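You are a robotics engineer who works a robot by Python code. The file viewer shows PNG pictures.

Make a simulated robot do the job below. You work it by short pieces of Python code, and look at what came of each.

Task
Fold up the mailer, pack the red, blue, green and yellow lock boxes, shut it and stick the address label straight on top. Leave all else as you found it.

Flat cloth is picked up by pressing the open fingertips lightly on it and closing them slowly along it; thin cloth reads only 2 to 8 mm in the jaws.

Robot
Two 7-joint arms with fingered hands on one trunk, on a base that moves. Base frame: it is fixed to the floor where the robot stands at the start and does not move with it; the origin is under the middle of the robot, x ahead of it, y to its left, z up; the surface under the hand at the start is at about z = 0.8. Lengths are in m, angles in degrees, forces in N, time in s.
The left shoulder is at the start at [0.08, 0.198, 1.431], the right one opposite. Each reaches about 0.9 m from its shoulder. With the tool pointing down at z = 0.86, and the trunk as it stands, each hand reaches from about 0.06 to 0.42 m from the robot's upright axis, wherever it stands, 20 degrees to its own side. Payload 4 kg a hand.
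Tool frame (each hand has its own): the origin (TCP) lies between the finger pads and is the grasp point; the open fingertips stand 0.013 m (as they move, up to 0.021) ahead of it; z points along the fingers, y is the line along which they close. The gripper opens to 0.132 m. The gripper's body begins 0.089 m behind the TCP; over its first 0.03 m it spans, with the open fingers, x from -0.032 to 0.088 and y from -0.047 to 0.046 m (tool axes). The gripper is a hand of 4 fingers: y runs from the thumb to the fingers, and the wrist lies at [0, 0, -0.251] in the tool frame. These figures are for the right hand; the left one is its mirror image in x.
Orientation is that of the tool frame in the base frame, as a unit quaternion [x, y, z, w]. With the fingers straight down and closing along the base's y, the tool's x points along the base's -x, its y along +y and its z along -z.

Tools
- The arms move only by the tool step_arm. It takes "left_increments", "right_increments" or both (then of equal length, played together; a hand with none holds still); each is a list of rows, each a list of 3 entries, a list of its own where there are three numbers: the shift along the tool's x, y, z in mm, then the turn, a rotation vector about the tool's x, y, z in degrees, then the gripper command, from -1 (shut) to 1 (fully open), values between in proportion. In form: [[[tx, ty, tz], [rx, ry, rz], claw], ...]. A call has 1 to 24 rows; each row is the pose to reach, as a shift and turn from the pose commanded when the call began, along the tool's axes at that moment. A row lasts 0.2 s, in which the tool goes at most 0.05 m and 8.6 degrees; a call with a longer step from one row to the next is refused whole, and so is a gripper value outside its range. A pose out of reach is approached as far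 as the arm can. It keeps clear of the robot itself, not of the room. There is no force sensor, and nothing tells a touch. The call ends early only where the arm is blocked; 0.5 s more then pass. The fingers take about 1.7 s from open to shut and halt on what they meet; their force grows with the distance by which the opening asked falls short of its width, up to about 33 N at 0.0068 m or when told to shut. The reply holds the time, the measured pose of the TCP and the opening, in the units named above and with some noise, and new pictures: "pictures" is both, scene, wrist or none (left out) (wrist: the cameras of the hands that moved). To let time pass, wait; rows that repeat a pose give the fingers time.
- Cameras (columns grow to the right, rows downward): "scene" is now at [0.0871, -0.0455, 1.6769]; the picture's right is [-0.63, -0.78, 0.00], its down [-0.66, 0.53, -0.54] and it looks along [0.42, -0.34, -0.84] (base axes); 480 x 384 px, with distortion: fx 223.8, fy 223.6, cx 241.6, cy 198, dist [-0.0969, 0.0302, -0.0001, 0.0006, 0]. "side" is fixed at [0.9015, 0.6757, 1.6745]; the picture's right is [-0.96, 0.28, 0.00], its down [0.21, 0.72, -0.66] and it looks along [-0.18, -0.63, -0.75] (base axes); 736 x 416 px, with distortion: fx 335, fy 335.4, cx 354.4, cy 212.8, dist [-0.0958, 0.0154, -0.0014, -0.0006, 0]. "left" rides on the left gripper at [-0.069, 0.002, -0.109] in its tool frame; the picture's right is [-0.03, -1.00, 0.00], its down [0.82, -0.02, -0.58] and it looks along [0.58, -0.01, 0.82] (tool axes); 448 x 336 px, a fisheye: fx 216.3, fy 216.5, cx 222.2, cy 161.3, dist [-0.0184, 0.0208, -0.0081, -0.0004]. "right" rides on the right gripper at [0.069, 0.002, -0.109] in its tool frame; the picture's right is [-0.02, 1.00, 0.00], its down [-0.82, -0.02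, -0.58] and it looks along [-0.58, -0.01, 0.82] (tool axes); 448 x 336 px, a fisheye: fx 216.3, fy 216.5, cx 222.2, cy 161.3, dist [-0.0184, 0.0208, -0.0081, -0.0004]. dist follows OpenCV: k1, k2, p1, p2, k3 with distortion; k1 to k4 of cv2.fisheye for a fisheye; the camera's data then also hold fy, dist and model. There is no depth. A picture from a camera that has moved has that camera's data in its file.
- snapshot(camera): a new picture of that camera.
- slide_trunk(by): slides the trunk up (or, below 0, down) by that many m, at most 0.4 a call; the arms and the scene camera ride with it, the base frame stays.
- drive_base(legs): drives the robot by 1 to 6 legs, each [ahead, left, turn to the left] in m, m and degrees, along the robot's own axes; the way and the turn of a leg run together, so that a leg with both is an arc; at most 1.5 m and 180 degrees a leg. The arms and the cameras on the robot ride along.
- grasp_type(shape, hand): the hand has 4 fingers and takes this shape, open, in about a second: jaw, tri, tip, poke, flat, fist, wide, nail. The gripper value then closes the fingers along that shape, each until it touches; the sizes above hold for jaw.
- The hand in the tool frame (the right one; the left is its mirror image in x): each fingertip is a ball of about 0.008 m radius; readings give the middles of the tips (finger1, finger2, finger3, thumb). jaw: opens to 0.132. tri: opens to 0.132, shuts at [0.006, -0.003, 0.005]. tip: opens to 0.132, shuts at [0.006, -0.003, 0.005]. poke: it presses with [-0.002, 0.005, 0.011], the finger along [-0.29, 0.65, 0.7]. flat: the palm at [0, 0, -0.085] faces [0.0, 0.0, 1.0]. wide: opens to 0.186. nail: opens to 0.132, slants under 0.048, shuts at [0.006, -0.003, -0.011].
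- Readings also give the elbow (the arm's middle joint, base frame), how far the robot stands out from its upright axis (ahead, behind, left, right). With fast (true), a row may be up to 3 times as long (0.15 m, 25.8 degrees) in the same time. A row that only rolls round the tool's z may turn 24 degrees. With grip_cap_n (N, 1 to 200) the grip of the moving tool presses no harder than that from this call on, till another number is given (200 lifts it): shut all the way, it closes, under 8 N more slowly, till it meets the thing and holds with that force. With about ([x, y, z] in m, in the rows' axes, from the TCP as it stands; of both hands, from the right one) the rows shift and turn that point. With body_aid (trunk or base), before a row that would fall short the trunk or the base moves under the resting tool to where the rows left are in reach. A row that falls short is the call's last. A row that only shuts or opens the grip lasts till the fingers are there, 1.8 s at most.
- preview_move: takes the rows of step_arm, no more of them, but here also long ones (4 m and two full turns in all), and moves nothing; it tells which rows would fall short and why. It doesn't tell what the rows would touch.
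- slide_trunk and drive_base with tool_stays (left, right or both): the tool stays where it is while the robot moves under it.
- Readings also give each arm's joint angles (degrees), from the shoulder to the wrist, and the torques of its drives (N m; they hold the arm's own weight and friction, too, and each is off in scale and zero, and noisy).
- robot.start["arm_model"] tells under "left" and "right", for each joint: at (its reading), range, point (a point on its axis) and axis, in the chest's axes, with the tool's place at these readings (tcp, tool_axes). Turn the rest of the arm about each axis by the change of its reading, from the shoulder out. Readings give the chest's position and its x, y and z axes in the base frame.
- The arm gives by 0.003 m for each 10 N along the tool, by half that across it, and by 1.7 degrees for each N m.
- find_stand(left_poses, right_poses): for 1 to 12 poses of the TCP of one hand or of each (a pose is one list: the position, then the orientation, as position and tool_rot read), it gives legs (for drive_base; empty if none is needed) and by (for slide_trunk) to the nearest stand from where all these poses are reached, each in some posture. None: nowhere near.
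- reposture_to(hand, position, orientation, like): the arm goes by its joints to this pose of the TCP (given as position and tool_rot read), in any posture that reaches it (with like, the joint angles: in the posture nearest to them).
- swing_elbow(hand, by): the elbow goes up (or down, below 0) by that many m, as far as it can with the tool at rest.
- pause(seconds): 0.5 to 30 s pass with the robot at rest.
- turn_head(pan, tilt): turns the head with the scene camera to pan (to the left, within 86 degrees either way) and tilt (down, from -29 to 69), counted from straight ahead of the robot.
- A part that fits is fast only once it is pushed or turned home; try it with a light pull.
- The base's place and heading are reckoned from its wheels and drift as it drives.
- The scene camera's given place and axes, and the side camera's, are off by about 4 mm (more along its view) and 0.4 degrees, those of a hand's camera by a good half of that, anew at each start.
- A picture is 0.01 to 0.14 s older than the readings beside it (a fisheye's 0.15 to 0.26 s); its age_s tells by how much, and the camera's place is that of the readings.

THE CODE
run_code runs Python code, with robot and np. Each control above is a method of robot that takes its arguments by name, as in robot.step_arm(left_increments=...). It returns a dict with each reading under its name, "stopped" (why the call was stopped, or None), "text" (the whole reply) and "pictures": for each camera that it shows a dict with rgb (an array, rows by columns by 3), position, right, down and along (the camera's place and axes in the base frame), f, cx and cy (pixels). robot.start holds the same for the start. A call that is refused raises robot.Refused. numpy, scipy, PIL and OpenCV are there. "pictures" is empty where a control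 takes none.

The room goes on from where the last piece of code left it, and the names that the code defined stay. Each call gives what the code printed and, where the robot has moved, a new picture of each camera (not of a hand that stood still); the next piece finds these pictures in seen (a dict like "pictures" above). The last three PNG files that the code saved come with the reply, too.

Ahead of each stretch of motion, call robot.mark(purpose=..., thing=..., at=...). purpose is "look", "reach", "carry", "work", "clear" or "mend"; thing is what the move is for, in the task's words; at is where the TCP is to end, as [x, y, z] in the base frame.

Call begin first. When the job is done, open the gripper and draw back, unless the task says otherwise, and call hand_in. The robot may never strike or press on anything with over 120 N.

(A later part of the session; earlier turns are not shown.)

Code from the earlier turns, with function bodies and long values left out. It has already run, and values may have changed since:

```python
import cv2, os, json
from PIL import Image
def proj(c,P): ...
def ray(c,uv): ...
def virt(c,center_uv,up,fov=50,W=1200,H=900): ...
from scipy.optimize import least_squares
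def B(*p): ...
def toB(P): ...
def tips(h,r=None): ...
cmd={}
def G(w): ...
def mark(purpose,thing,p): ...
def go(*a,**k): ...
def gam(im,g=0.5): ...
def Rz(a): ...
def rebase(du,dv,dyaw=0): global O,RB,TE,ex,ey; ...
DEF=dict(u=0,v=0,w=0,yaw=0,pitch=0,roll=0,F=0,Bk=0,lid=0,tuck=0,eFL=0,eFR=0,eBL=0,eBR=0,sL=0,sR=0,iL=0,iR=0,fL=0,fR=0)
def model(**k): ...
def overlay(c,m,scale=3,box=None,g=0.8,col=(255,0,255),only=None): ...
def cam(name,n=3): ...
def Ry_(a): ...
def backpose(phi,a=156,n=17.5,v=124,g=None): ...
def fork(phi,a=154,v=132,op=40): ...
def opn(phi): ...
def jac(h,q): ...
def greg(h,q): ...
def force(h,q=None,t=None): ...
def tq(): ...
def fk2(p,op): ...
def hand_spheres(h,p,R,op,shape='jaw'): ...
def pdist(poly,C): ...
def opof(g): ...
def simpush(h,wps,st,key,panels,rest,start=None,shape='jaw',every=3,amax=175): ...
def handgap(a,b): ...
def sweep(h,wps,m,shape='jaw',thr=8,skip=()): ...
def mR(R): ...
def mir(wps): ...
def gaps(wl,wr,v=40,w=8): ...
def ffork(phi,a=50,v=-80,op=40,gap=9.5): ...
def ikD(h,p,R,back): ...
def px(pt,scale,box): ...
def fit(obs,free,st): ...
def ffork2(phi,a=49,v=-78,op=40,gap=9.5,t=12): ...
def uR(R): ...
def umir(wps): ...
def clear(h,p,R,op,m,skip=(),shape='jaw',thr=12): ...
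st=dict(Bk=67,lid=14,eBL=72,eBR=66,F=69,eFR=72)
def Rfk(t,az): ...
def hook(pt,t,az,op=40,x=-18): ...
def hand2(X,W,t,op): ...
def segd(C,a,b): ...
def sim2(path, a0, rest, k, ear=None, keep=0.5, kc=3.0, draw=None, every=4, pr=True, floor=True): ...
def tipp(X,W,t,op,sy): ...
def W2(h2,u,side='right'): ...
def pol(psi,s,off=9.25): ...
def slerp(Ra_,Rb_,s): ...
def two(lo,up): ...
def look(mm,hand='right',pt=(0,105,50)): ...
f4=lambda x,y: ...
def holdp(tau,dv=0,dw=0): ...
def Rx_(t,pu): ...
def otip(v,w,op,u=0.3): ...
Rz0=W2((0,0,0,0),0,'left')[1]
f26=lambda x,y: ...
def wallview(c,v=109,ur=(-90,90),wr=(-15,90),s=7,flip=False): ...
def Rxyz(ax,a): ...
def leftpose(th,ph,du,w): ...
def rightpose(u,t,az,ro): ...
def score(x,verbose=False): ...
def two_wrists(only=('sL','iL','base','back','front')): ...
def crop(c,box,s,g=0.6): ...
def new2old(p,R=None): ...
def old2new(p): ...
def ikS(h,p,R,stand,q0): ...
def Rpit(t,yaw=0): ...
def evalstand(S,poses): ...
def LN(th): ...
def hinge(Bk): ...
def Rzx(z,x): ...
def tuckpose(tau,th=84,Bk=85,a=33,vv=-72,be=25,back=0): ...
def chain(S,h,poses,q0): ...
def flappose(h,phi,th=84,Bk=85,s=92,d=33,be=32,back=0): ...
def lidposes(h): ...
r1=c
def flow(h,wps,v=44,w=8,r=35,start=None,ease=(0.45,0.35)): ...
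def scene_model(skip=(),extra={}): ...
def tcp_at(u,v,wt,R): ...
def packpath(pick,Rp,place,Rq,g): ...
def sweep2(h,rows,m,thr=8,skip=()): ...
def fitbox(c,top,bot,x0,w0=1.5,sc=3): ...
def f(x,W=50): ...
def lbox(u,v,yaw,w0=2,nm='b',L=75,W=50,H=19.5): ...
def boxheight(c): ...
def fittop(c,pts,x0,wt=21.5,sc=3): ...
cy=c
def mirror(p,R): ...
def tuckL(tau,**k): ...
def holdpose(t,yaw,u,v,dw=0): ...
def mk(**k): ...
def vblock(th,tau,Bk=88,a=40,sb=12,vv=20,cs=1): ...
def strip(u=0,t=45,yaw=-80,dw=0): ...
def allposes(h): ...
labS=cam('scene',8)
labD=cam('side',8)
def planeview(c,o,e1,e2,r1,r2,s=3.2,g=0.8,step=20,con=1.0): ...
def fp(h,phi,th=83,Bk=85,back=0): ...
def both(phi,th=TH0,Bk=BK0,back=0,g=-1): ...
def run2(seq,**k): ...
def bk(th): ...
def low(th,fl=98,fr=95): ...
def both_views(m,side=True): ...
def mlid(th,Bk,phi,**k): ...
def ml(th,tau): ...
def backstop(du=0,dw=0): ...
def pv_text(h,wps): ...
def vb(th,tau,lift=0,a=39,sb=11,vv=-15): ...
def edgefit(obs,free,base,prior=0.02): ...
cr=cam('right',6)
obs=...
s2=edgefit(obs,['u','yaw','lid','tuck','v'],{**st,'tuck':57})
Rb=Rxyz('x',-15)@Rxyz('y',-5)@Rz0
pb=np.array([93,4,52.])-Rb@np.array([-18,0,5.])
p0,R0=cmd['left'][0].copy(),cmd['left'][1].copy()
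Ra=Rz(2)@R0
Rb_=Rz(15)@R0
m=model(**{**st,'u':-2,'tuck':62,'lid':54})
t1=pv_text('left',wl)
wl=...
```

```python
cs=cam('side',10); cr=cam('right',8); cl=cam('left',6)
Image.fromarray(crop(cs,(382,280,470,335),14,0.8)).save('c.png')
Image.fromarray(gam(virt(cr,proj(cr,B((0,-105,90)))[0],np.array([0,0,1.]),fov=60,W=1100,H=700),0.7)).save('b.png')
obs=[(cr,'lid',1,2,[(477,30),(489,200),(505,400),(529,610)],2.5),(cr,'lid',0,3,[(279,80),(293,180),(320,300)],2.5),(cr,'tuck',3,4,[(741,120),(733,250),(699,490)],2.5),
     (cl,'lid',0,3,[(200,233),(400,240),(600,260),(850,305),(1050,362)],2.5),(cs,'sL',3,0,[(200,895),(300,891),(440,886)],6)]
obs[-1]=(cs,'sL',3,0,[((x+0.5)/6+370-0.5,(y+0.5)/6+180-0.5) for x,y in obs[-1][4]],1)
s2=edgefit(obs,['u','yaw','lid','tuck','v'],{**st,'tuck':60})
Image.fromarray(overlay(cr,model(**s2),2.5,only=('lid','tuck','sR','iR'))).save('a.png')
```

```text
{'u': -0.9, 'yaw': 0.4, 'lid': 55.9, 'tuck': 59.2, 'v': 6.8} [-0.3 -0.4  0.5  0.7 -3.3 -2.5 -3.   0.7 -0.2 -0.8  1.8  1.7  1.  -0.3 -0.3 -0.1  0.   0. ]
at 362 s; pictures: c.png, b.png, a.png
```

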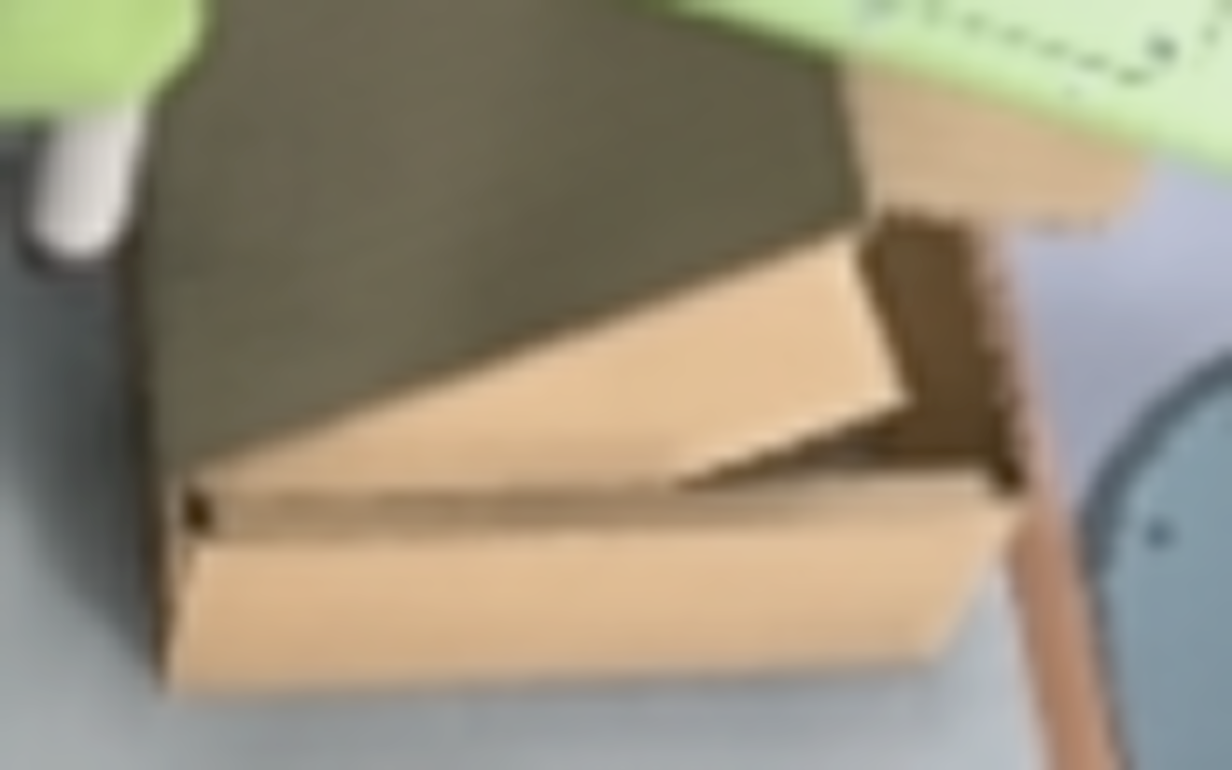

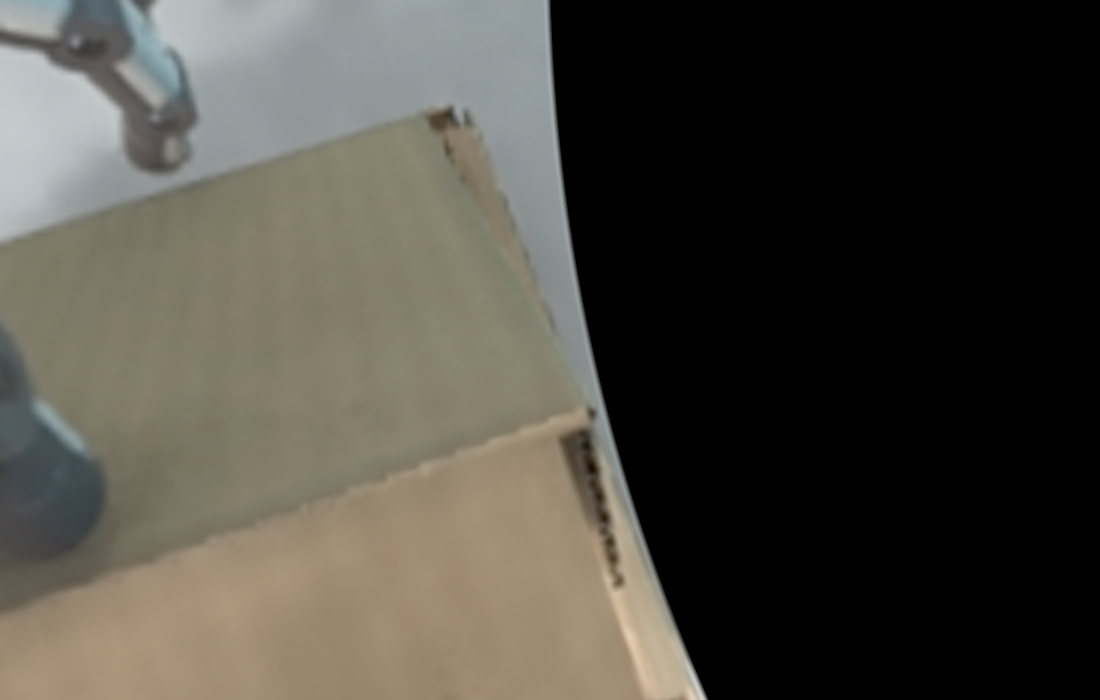

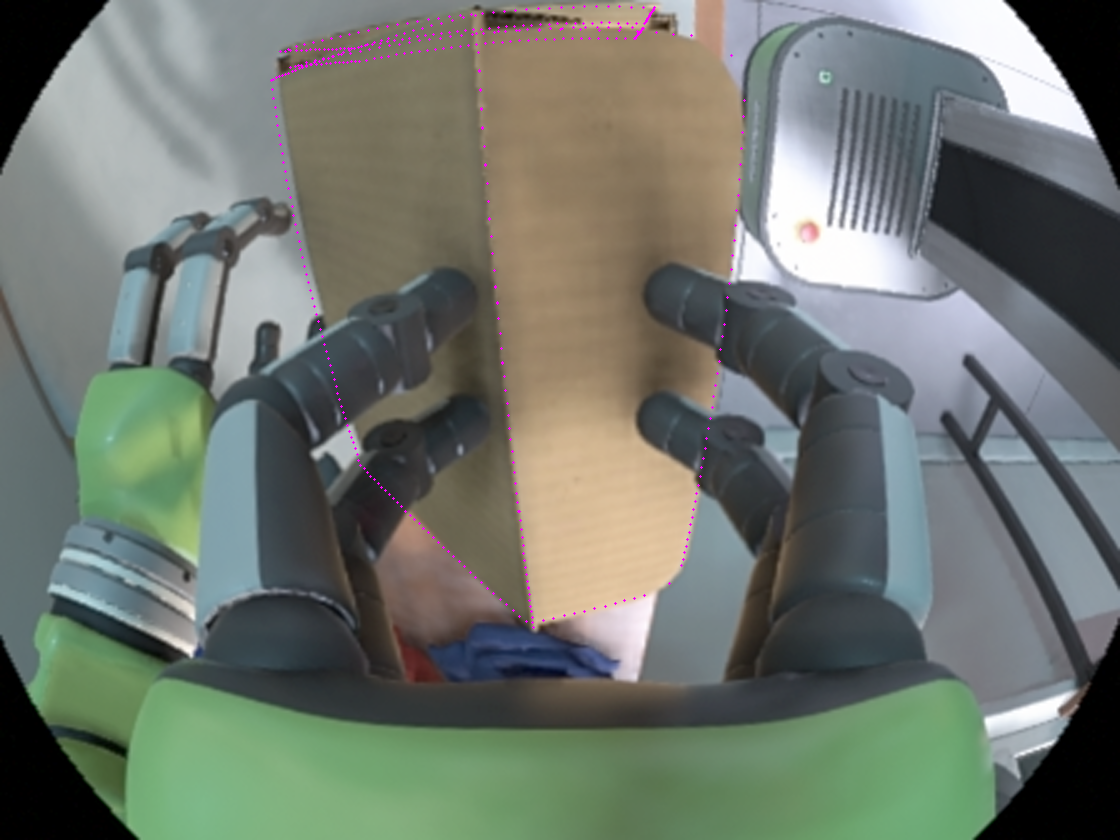

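```python
rebase(-1,7,0)
def vbw(th,tau,**k):
    p,R,op=vb(th,tau,vv=-22,**k); return p,R,G(op)
mark('work','mailer lid tuck (turn it into the box)',vbw(26,101)[0])
go(left=[(cmd['left'][0]+[-7.5,0,-1],None,None,2)])
seq=[vbw(39.5,64,a=42,sb=11),vbw(38.5,71,a=41),vbw(37,78,a=40),vbw(35,85),vbw(33,91),vbw(30.5,96),vbw(28,100),vbw(26.5,101)]
print(pv_text('right',seq))
go(right=seq,v=50,w=8.5)
print(tips('right').round(1),force('left'),force('right'))
both_views(ml(26.5,101))
```

```text
left cmd [110.   -1.3  57.3] err [-0.5 -1.1  1.4] [-0.1 -0.1  0. ] w 0.0545 q [-15.5, 24.7, 32.5, 45.2, 50.7, -113.9, -34.5]
every row is in reach
right cmd [-55.7 -22.  121.7] err [-1.3  1.  -0.6] [0.3 0.1 0.4] w 0.0348 q [-42.3, -48.8, 62.1, 96.4, -7.6, -85.2, -113.5]
[[-69.4 -39.3 100.1]
 [-69.5  -2.2  99.8]
 [-36.9  -3.1 135.8]
 [-37.  -39.4 136.2]] (array([ 3.4,  0.4, -1. ]), array([-0.1 ,  0.01, -0.18])) (array([-3.2, -0.5,  2.3]), array([-0.  ,  0.22, -0.05]))
at 365 s; pictures: scene, right, left, side, a.png, b.png, c.png
```

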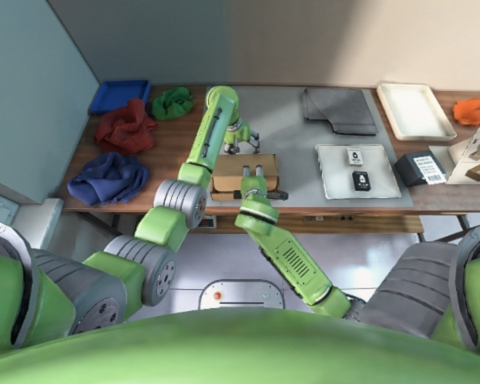

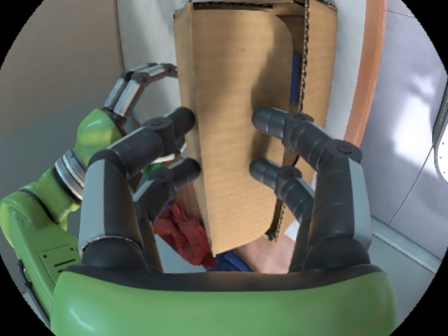

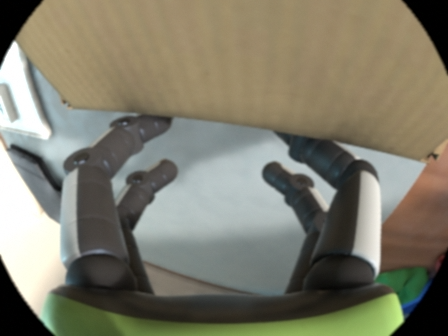

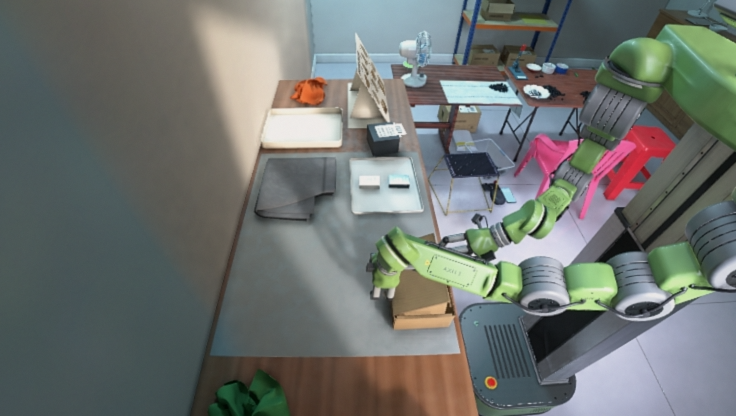

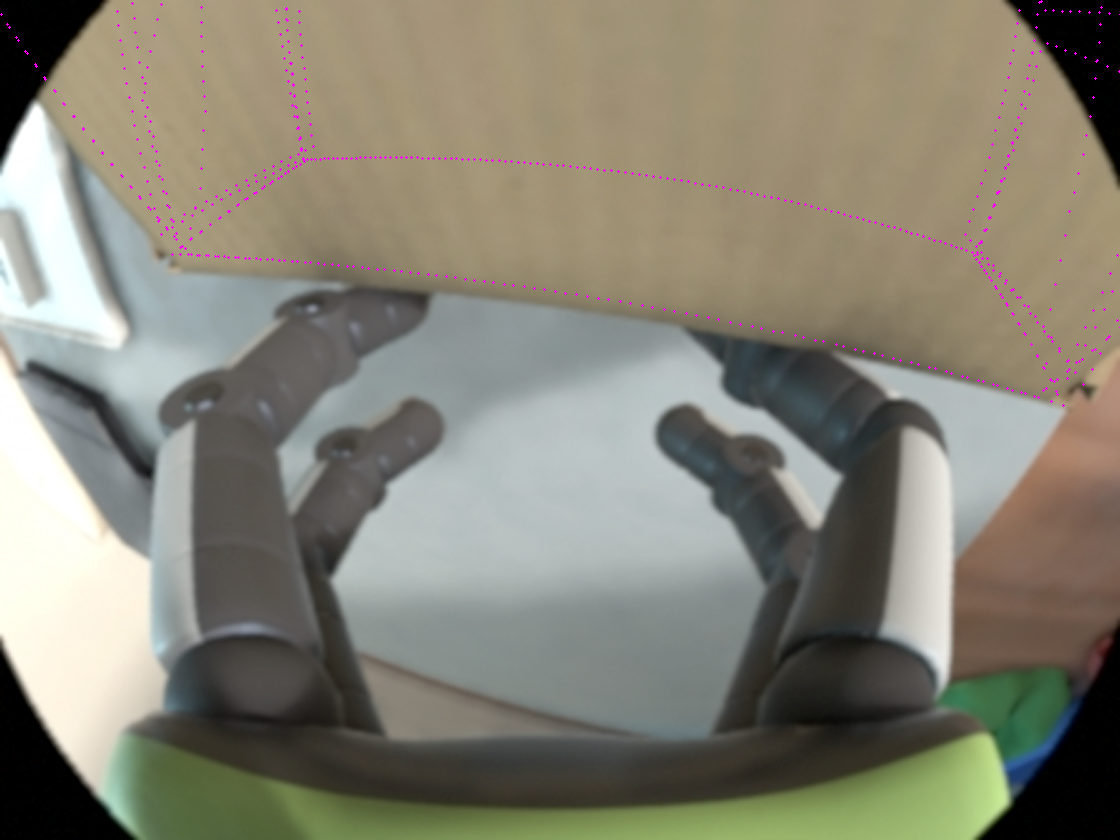

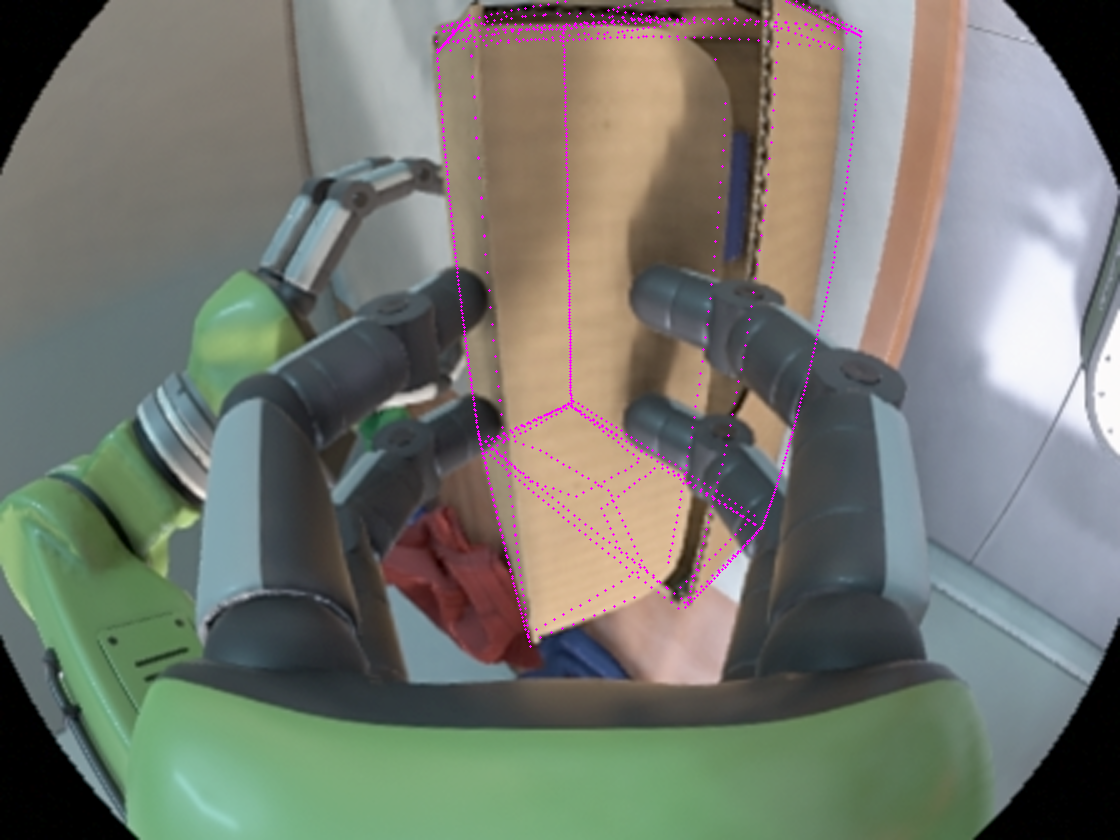

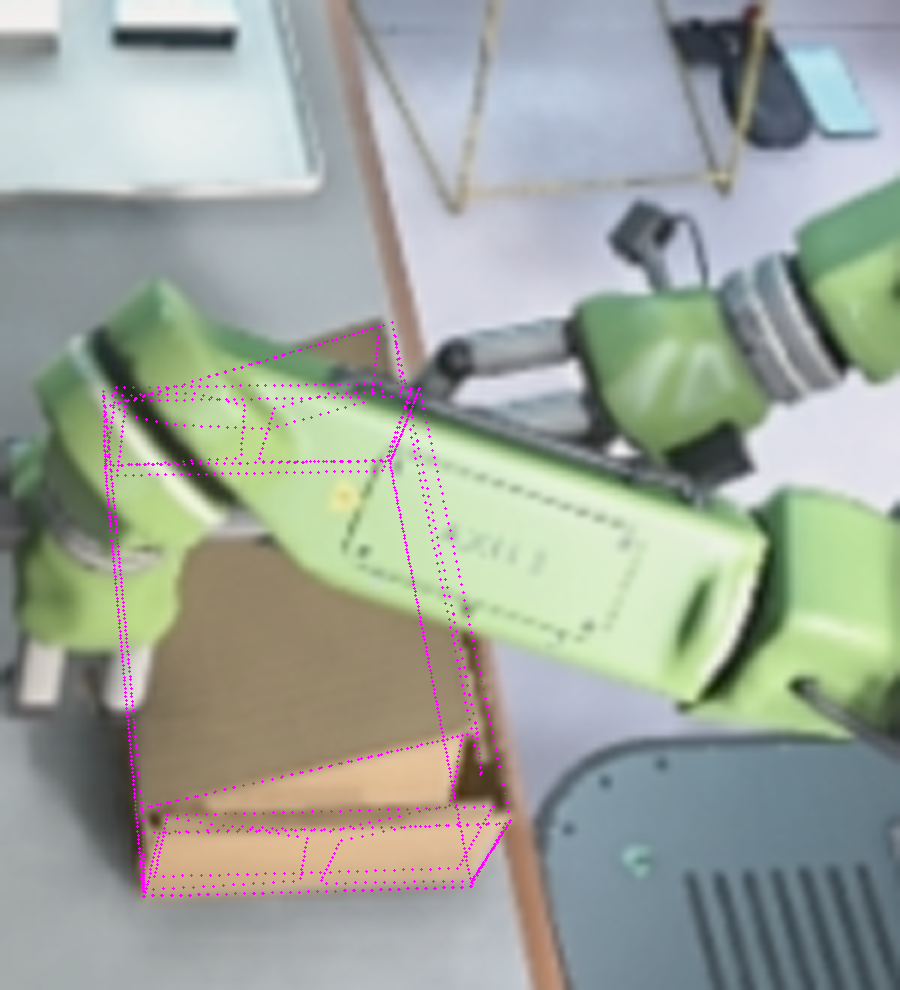

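```python
seq=[vbw(24.5,102.5),vbw(22.5,103),vbw(20.7,103),vbw(19.8,102.5)]
print(clear('right',*seq[-1][:2],35,ml(19.8,102),skip=('lid','tuck')))
go(right=seq,v=50,w=8.5)
print(tips('right').round(1),force('left'),force('right'))
cr=cam('right',6)
Image.fromarray(overlay(cr,ml(19.8,102),3,only=('tuck','front'))).save('a.png')
Image.fromarray(crop(cam('side',8),(382,280,470,335),12,0.8)).save('c.png')
```

```text
{'front': (2, 'f+1+1_0')}
right cmd [-60.4 -22.  105.2] err [-2.1  0.2 -0.6] [0.2 0.1 0.3] w 0.0355 q [-46.5, -49.7, 54.9, 97.3, -21.8, -74.6, -106.9]
[[-72.  -40.   82.1]
 [-72.2  -3.9  80.4]
 [-44.7  -3.5 122.9]
 [-44.8 -40.2 122.3]] (array([ 3. , -0.2, -0.4]), array([ 0.04,  0.06, -0.1 ])) (array([-1.6,  0.8,  1.2]), array([ 0.03,  0.08, -0.02]))
at 366 s; pictures: scene, right, side, a.png, c.png
```

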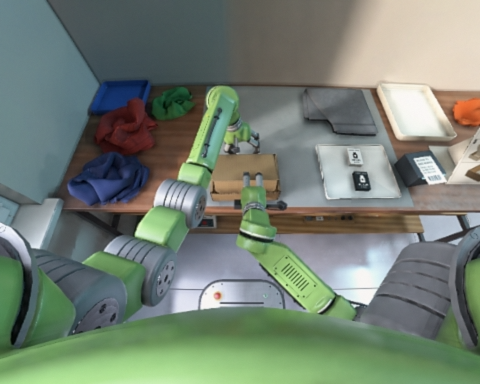

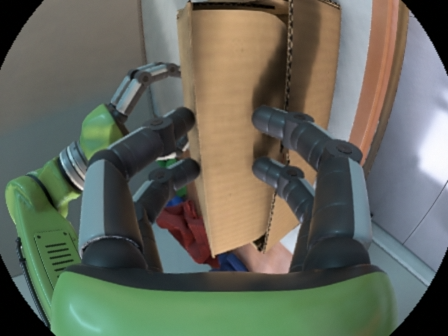

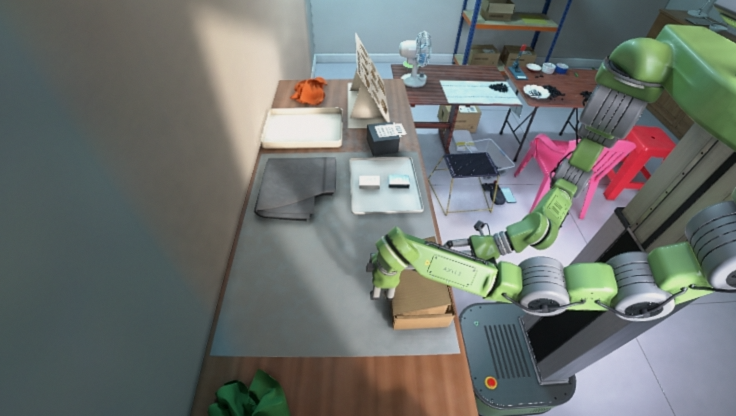

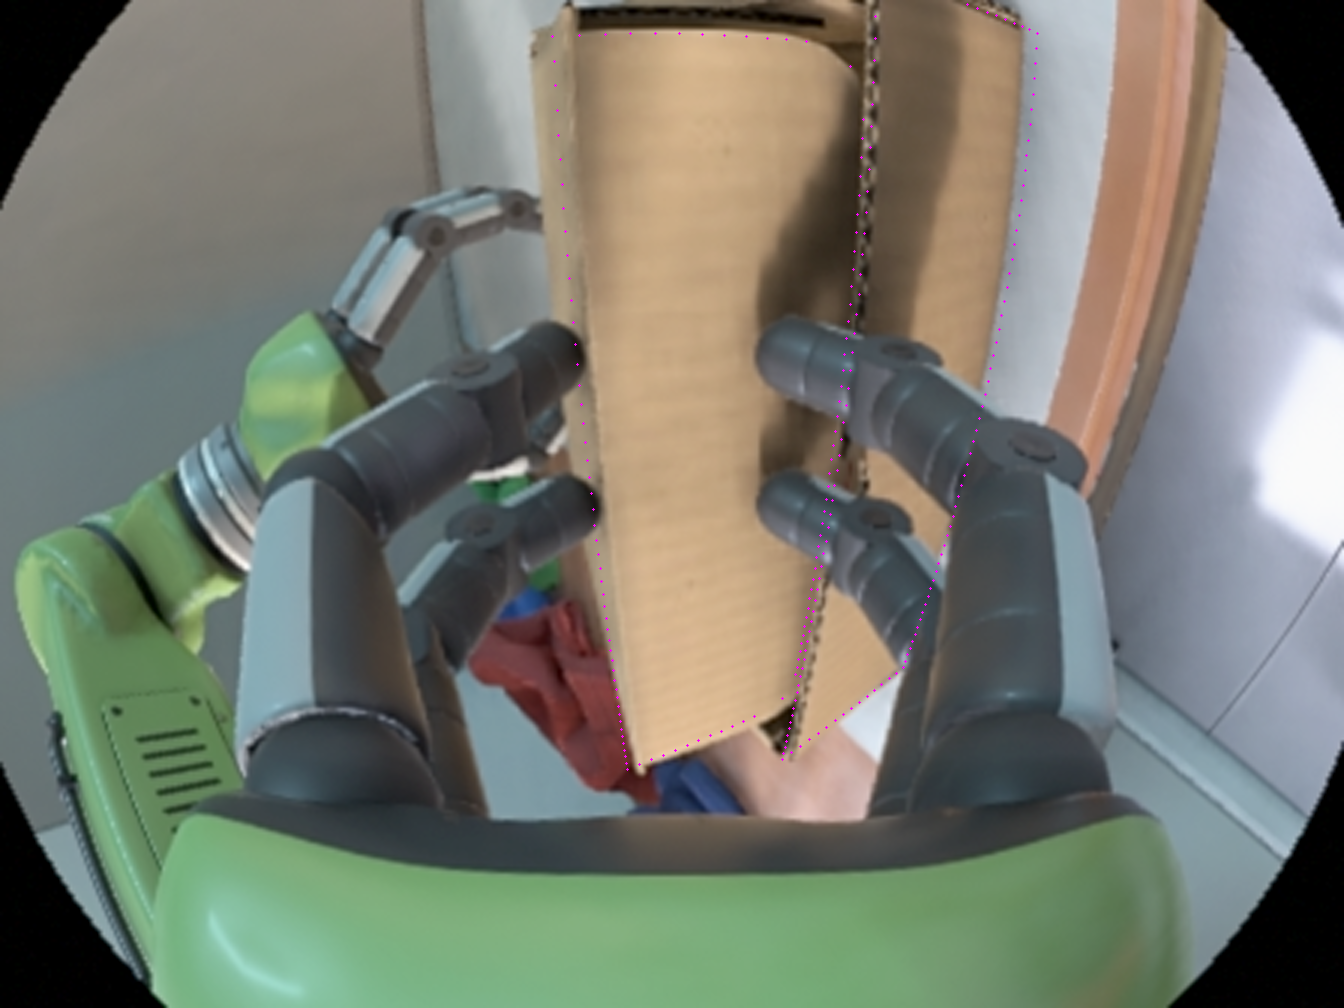

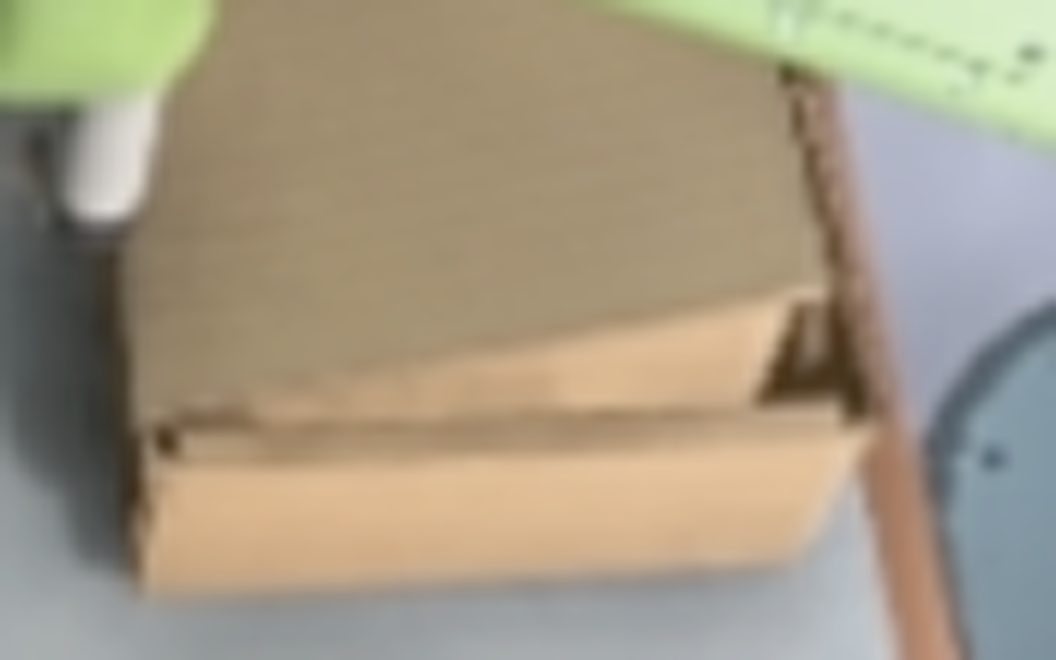

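```python
def Rv_(t): 
    a=np.radians(t); return Rzx(np.array([np.sin(a),0,-np.cos(a)]),np.array([0,-1.,0]))
def lidpress(th,t,op,s=130,vv=-22,dn=0):
    L,N=LN(th); R=Rv_(t); up=hinge(85)+s*L-(9-dn)*N+[0,vv,0]
    return up-R@np.array([0,-(op/2+8),5.]),R,G(op)
print(lidpress(19.8,55,35)[0].round(1),cmd['right'][0].round(1))
seq=[lidpress(19.5,49,38,131),lidpress(19,42,44,130),lidpress(16.5,38,48),lidpress(12,38,50),lidpress(7,38,50),lidpress(3,38,50),lidpress(0.5,38,50),lidpress(-0.7,38,50)]
for (p,R,g),th in zip(seq,(19.5,19,16.5,12,7,3,0,0)): print(clear('right',p,R,opof(g),ml(th,92),skip=('lid','tuck'),thr=9))
mark('work','mailer lid (press it shut)',seq[-1][0])
go(right=seq,v=50,w=8.5)
print(tips('right').round(1),force('left'),force('right'))
cr=cam('right',6)
Image.fromarray(overlay(cr,ml(0,90),3,only=('lid','front'))).save('a.png')
Image.fromarray(crop(cam('side',8),(382,280,470,335),12,0.8)).save('c.png')
```

```text
[-57.5 -22.  104.2] [-60.4 -22.  105.2]
{'front': (4, 'f-1+1_0')}
{'front': (5, 'f+1+1_0')}
{'front': (8, 'f+1+1_0')}
{}
{}
{}
{}
{}
right cmd [-78.7 -22.   60.8] err [ 0.1  0.6 -0.3] [ 0.3 -0.3  0.1] w 0.0368 q [-40.4, -47.6, 62.2, 90.0, 1.7, -89.1, -113.1]
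[[-91.5 -40.   44.3]
 [-91.7  -3.2  45.3]
 [-54.3  -3.7  75.1]
 [-55.9 -40.3  72.8]] (array([-0.6,  0.4,  0.7]), array([-0.08, -0.09, -0.05])) (array([ 0.8, -0. ,  5.6]), array([-0.  ,  0.12, -0.05]))
at 368 s; pictures: scene, right, side, a.png, c.png
```

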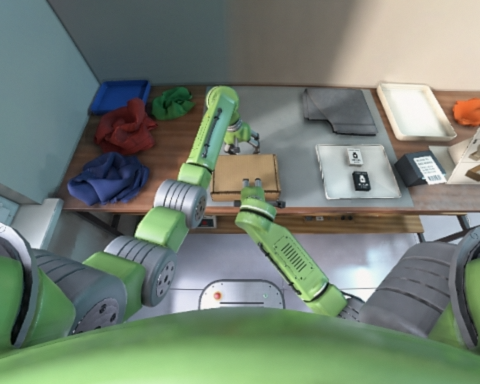

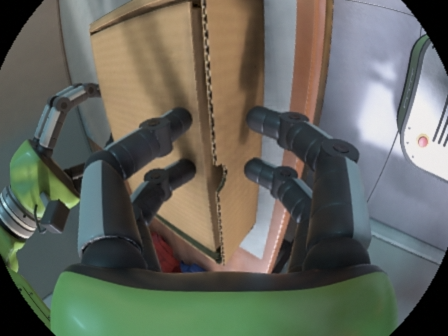

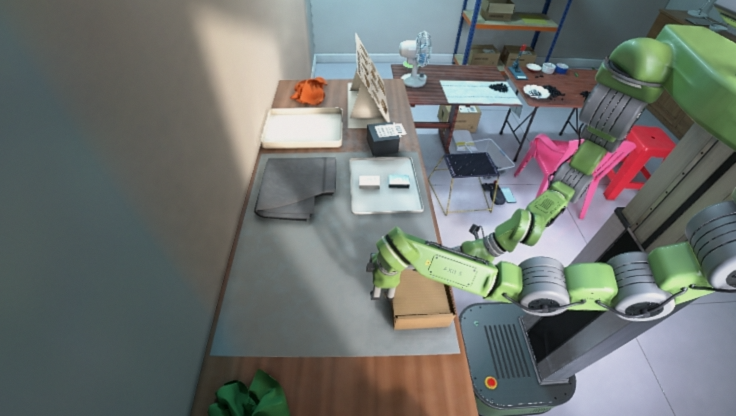

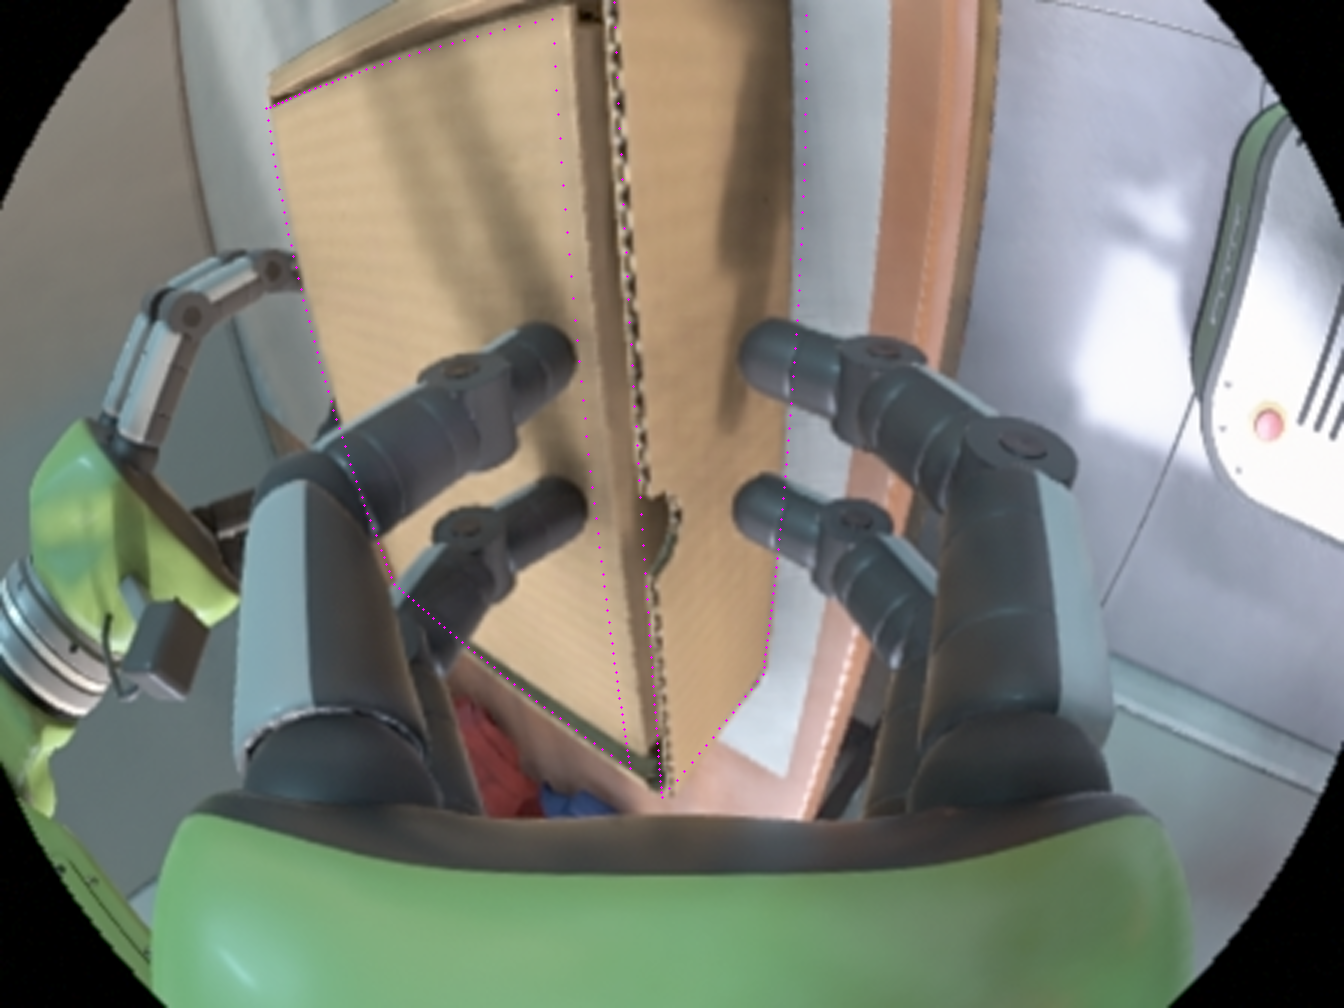

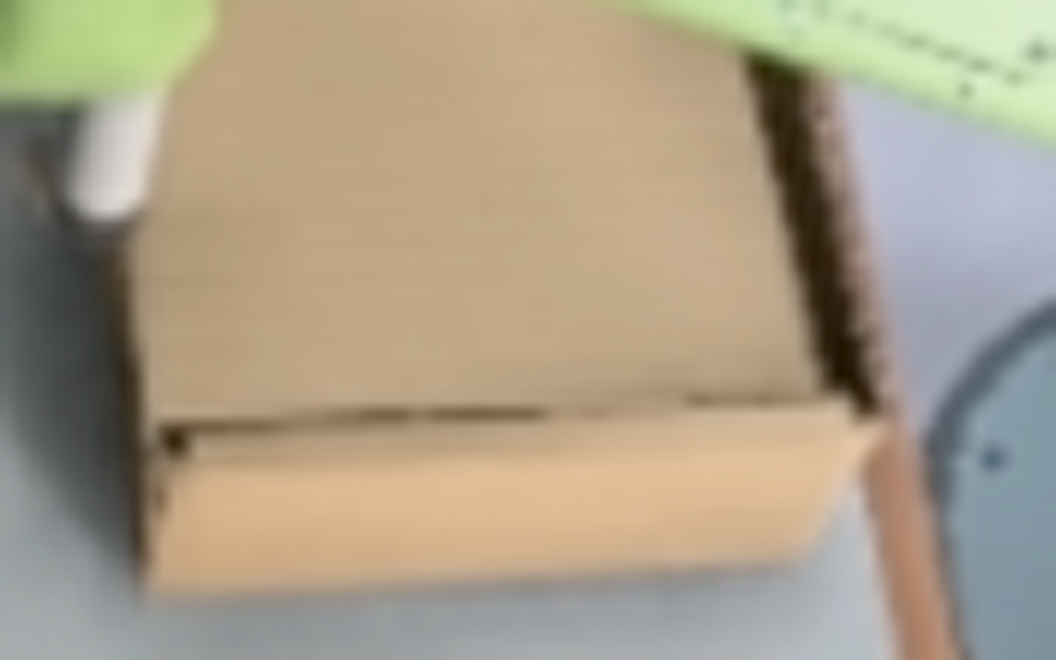

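```python
Image.fromarray(crop(labS,(355,100,480,215),9,0.9)).save('a.png')
Image.fromarray(crop(r1,(110,140,260,290),7,0.9)).save('b.png')
Image.fromarray(crop(labD,(355,112,420,165),16,0.9)).save('c.png')
```

```text
at 368 s; pictures: a.png, b.png, c.png
```

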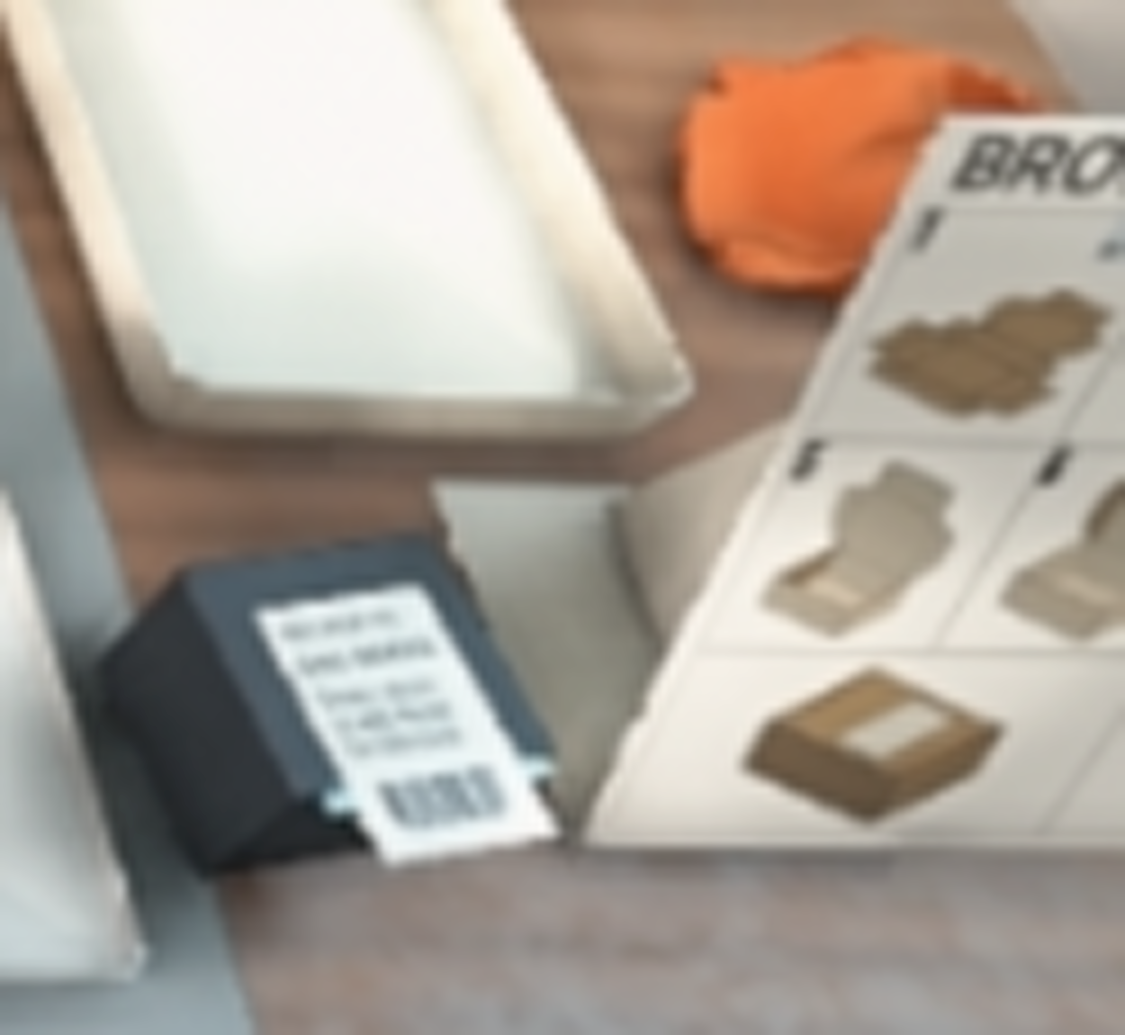

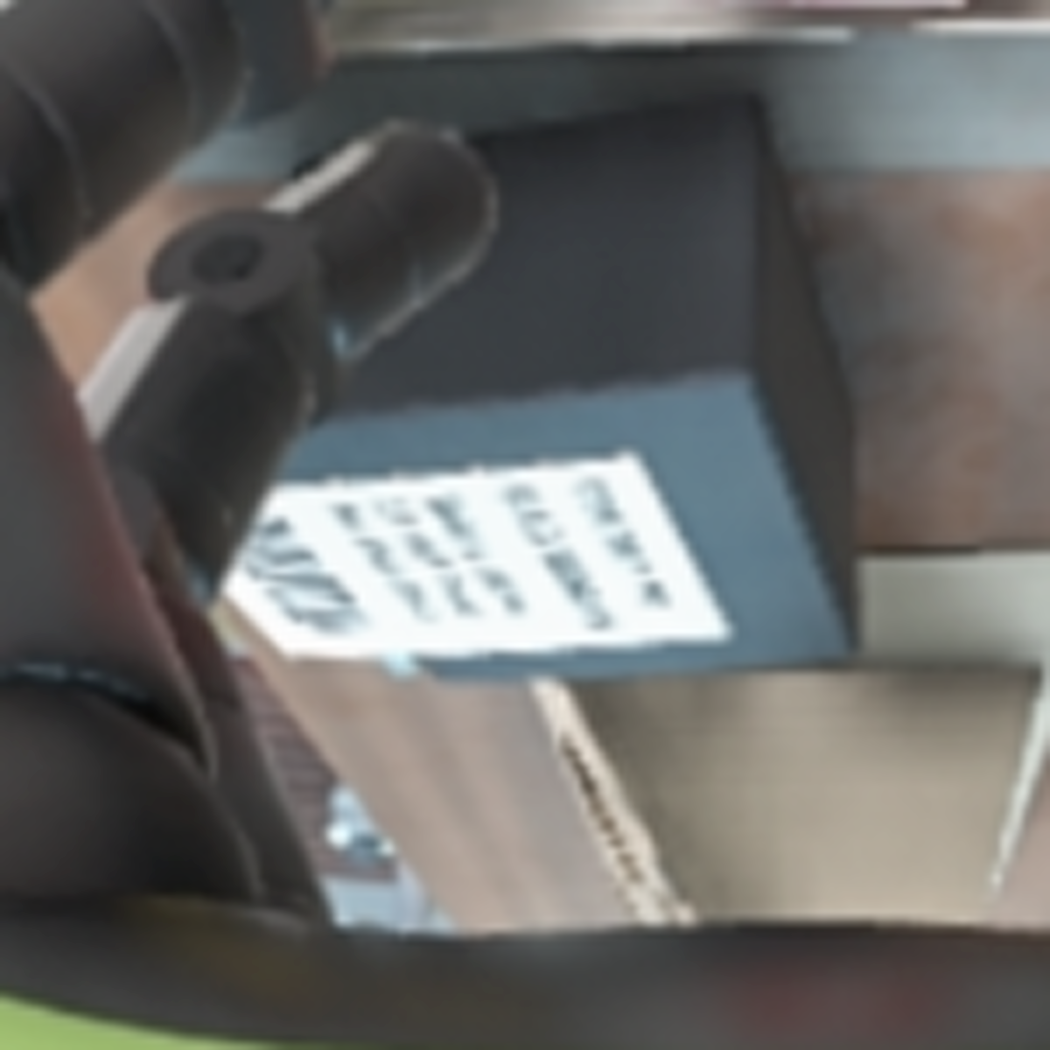

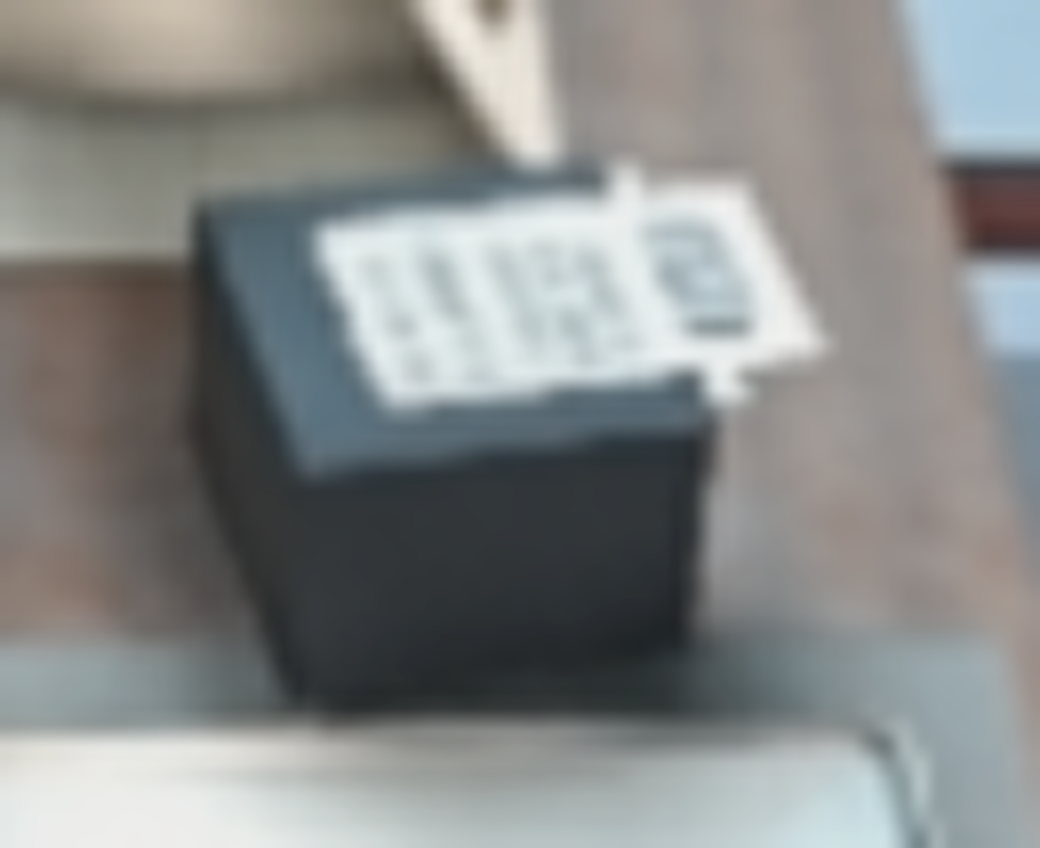

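```python
def px(p,box,s): return np.array([(p[0]+0.5)/s-0.5+box[0],(p[1]+0.5)/s-0.5+box[1]])
A=lambda p:(labS,px(p,(355,100),9)); Bq=lambda p:(r1,px(p,(110,140),7)); Cq=lambda p:(labD,px(p,(355,112),16)); Dq=lambda p:(cy,px(p,(0,0),3))
def tri2(obs):
    M=np.zeros((3,3));b=np.zeros(3)
    for c,uv in obs:
        d=ray(c,uv)[0]; P=np.eye(3)-np.outer(d,d); M+=P; b+=P@c['position']
    x=np.linalg.solve(M,b); return toB(x).round(1),[np.round(proj(c,x)[0]-uv,1).tolist() for c,uv in obs]
for n,o in (('far left',[A((252,608)),Bq((634,453)),Cq((392,412)),Dq((167,504))]),('far right',[A((424,583)),Bq((735,637)),Cq((310,228))]),('near right',[A((562,835)),Bq((288,657)),Cq((747,183))]),('near left',[A((385,865)),Cq((830,350))]),
            ('disp far left top',[A((186,570)),Bq((750,372)),Cq((308,476))]),('disp near left top',[A((308,808)),Cq((715,422)),Dq((222,200))]),('bar left front',[A((328,813)),Cq((750,398)),Dq((183,130))])):
    print(n,*tri2(o))
```

```text
far left [  71.  -631.5   74.8] [[0.9, 0.6], [0.8, -0.5], [-0.1, 0.0], [2.2, 2.6]]
far right [  85.9 -706.    77.3] [[0.2, -0.1], [0.7, 0.1], [0.3, 0.2]]
near right [ -28.1 -726.5   75.8] [[0.4, -0.2], [-0.3, 0.2], [-0.1, 0.4]]
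near left [ -41.3 -648.8   78.2] [[0.6, -0.5], [0.2, 0.5]]
disp far left top [  92.6 -607.3   73.9] [[0.1, -0.1], [-0.1, -0.6], [0.1, -0.0]]
disp near left top [ -11.8 -629.5   70.3] [[-0.0, -0.8], [0.4, 0.6], [-2.7, -1.9]]
bar left front [ -19.8 -635.7   73.6] [[0.7, 0.3], [0.2, 0.4], [-0.7, 4.9]]
at 368 s; pictures: none, as the robot has not moved
```

```python
pr,Rr=cmd['right'][0].copy(),cmd['right'][1].copy(); pl,Rl=cmd['left'][0].copy(),cmd['left'][1].copy()
wr=flow('right',[(pr+[-6,0,26],Rr,G(52),10),((-95,-130,135),Rz(8)@Rv_(48),G(40))],v=35)
wl=flow('left',[(pl+[10,4,40],Rl,G(50),15),((70,75,150),Rxyz('y',-14)@Rz0,-1)],v=30)
print(pv_text('right',wr),pv_text('left',wl)); sweep2('left',wl[1:],ml(0,90),thr=4)
mark('clear','mailer lid',wr[-1][0])
go(left=wl,right=wr,v=50,w=8.5,grip_cap_n=20)
cs=cam('side',8); ch0=cam('scene',8)
Image.fromarray(crop(cs,(378,228,478,335),9,0.8)).save('c.png')
robot.mark(purpose='look',thing='folding sheet (where the address label goes)',at=B(wr[-1][0]).round(4).tolist())
last=robot.turn_head(pan=-45,tilt=45)
ch=cam('scene',12)
Image.fromarray(gam(cv2.resize(ch['rgb'],None,fx=3,fy=3,interpolation=cv2.INTER_CUBIC),0.9)).save('a.png')
```

```text
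every row is in reach every row is in reach
left cmd [ 70.  75. 150.] err [ 0.8 -0.7 -0.1] [-0.4 -0.2 -0.3] w 0.006 q [-16.6, 5.1, 56.0, 60.3, 48.2, -137.3, -23.2]
right cmd [ -95. -130.  135.] err [-0.4  1.1 -1.7] [0. 0. 0.] w 0.0395 q [-12.7, -67.2, 57.3, 117.0, 15.2, -69.7, -155.5]
at 372 s; pictures: scene, right, left, side, c.png, a.png
```

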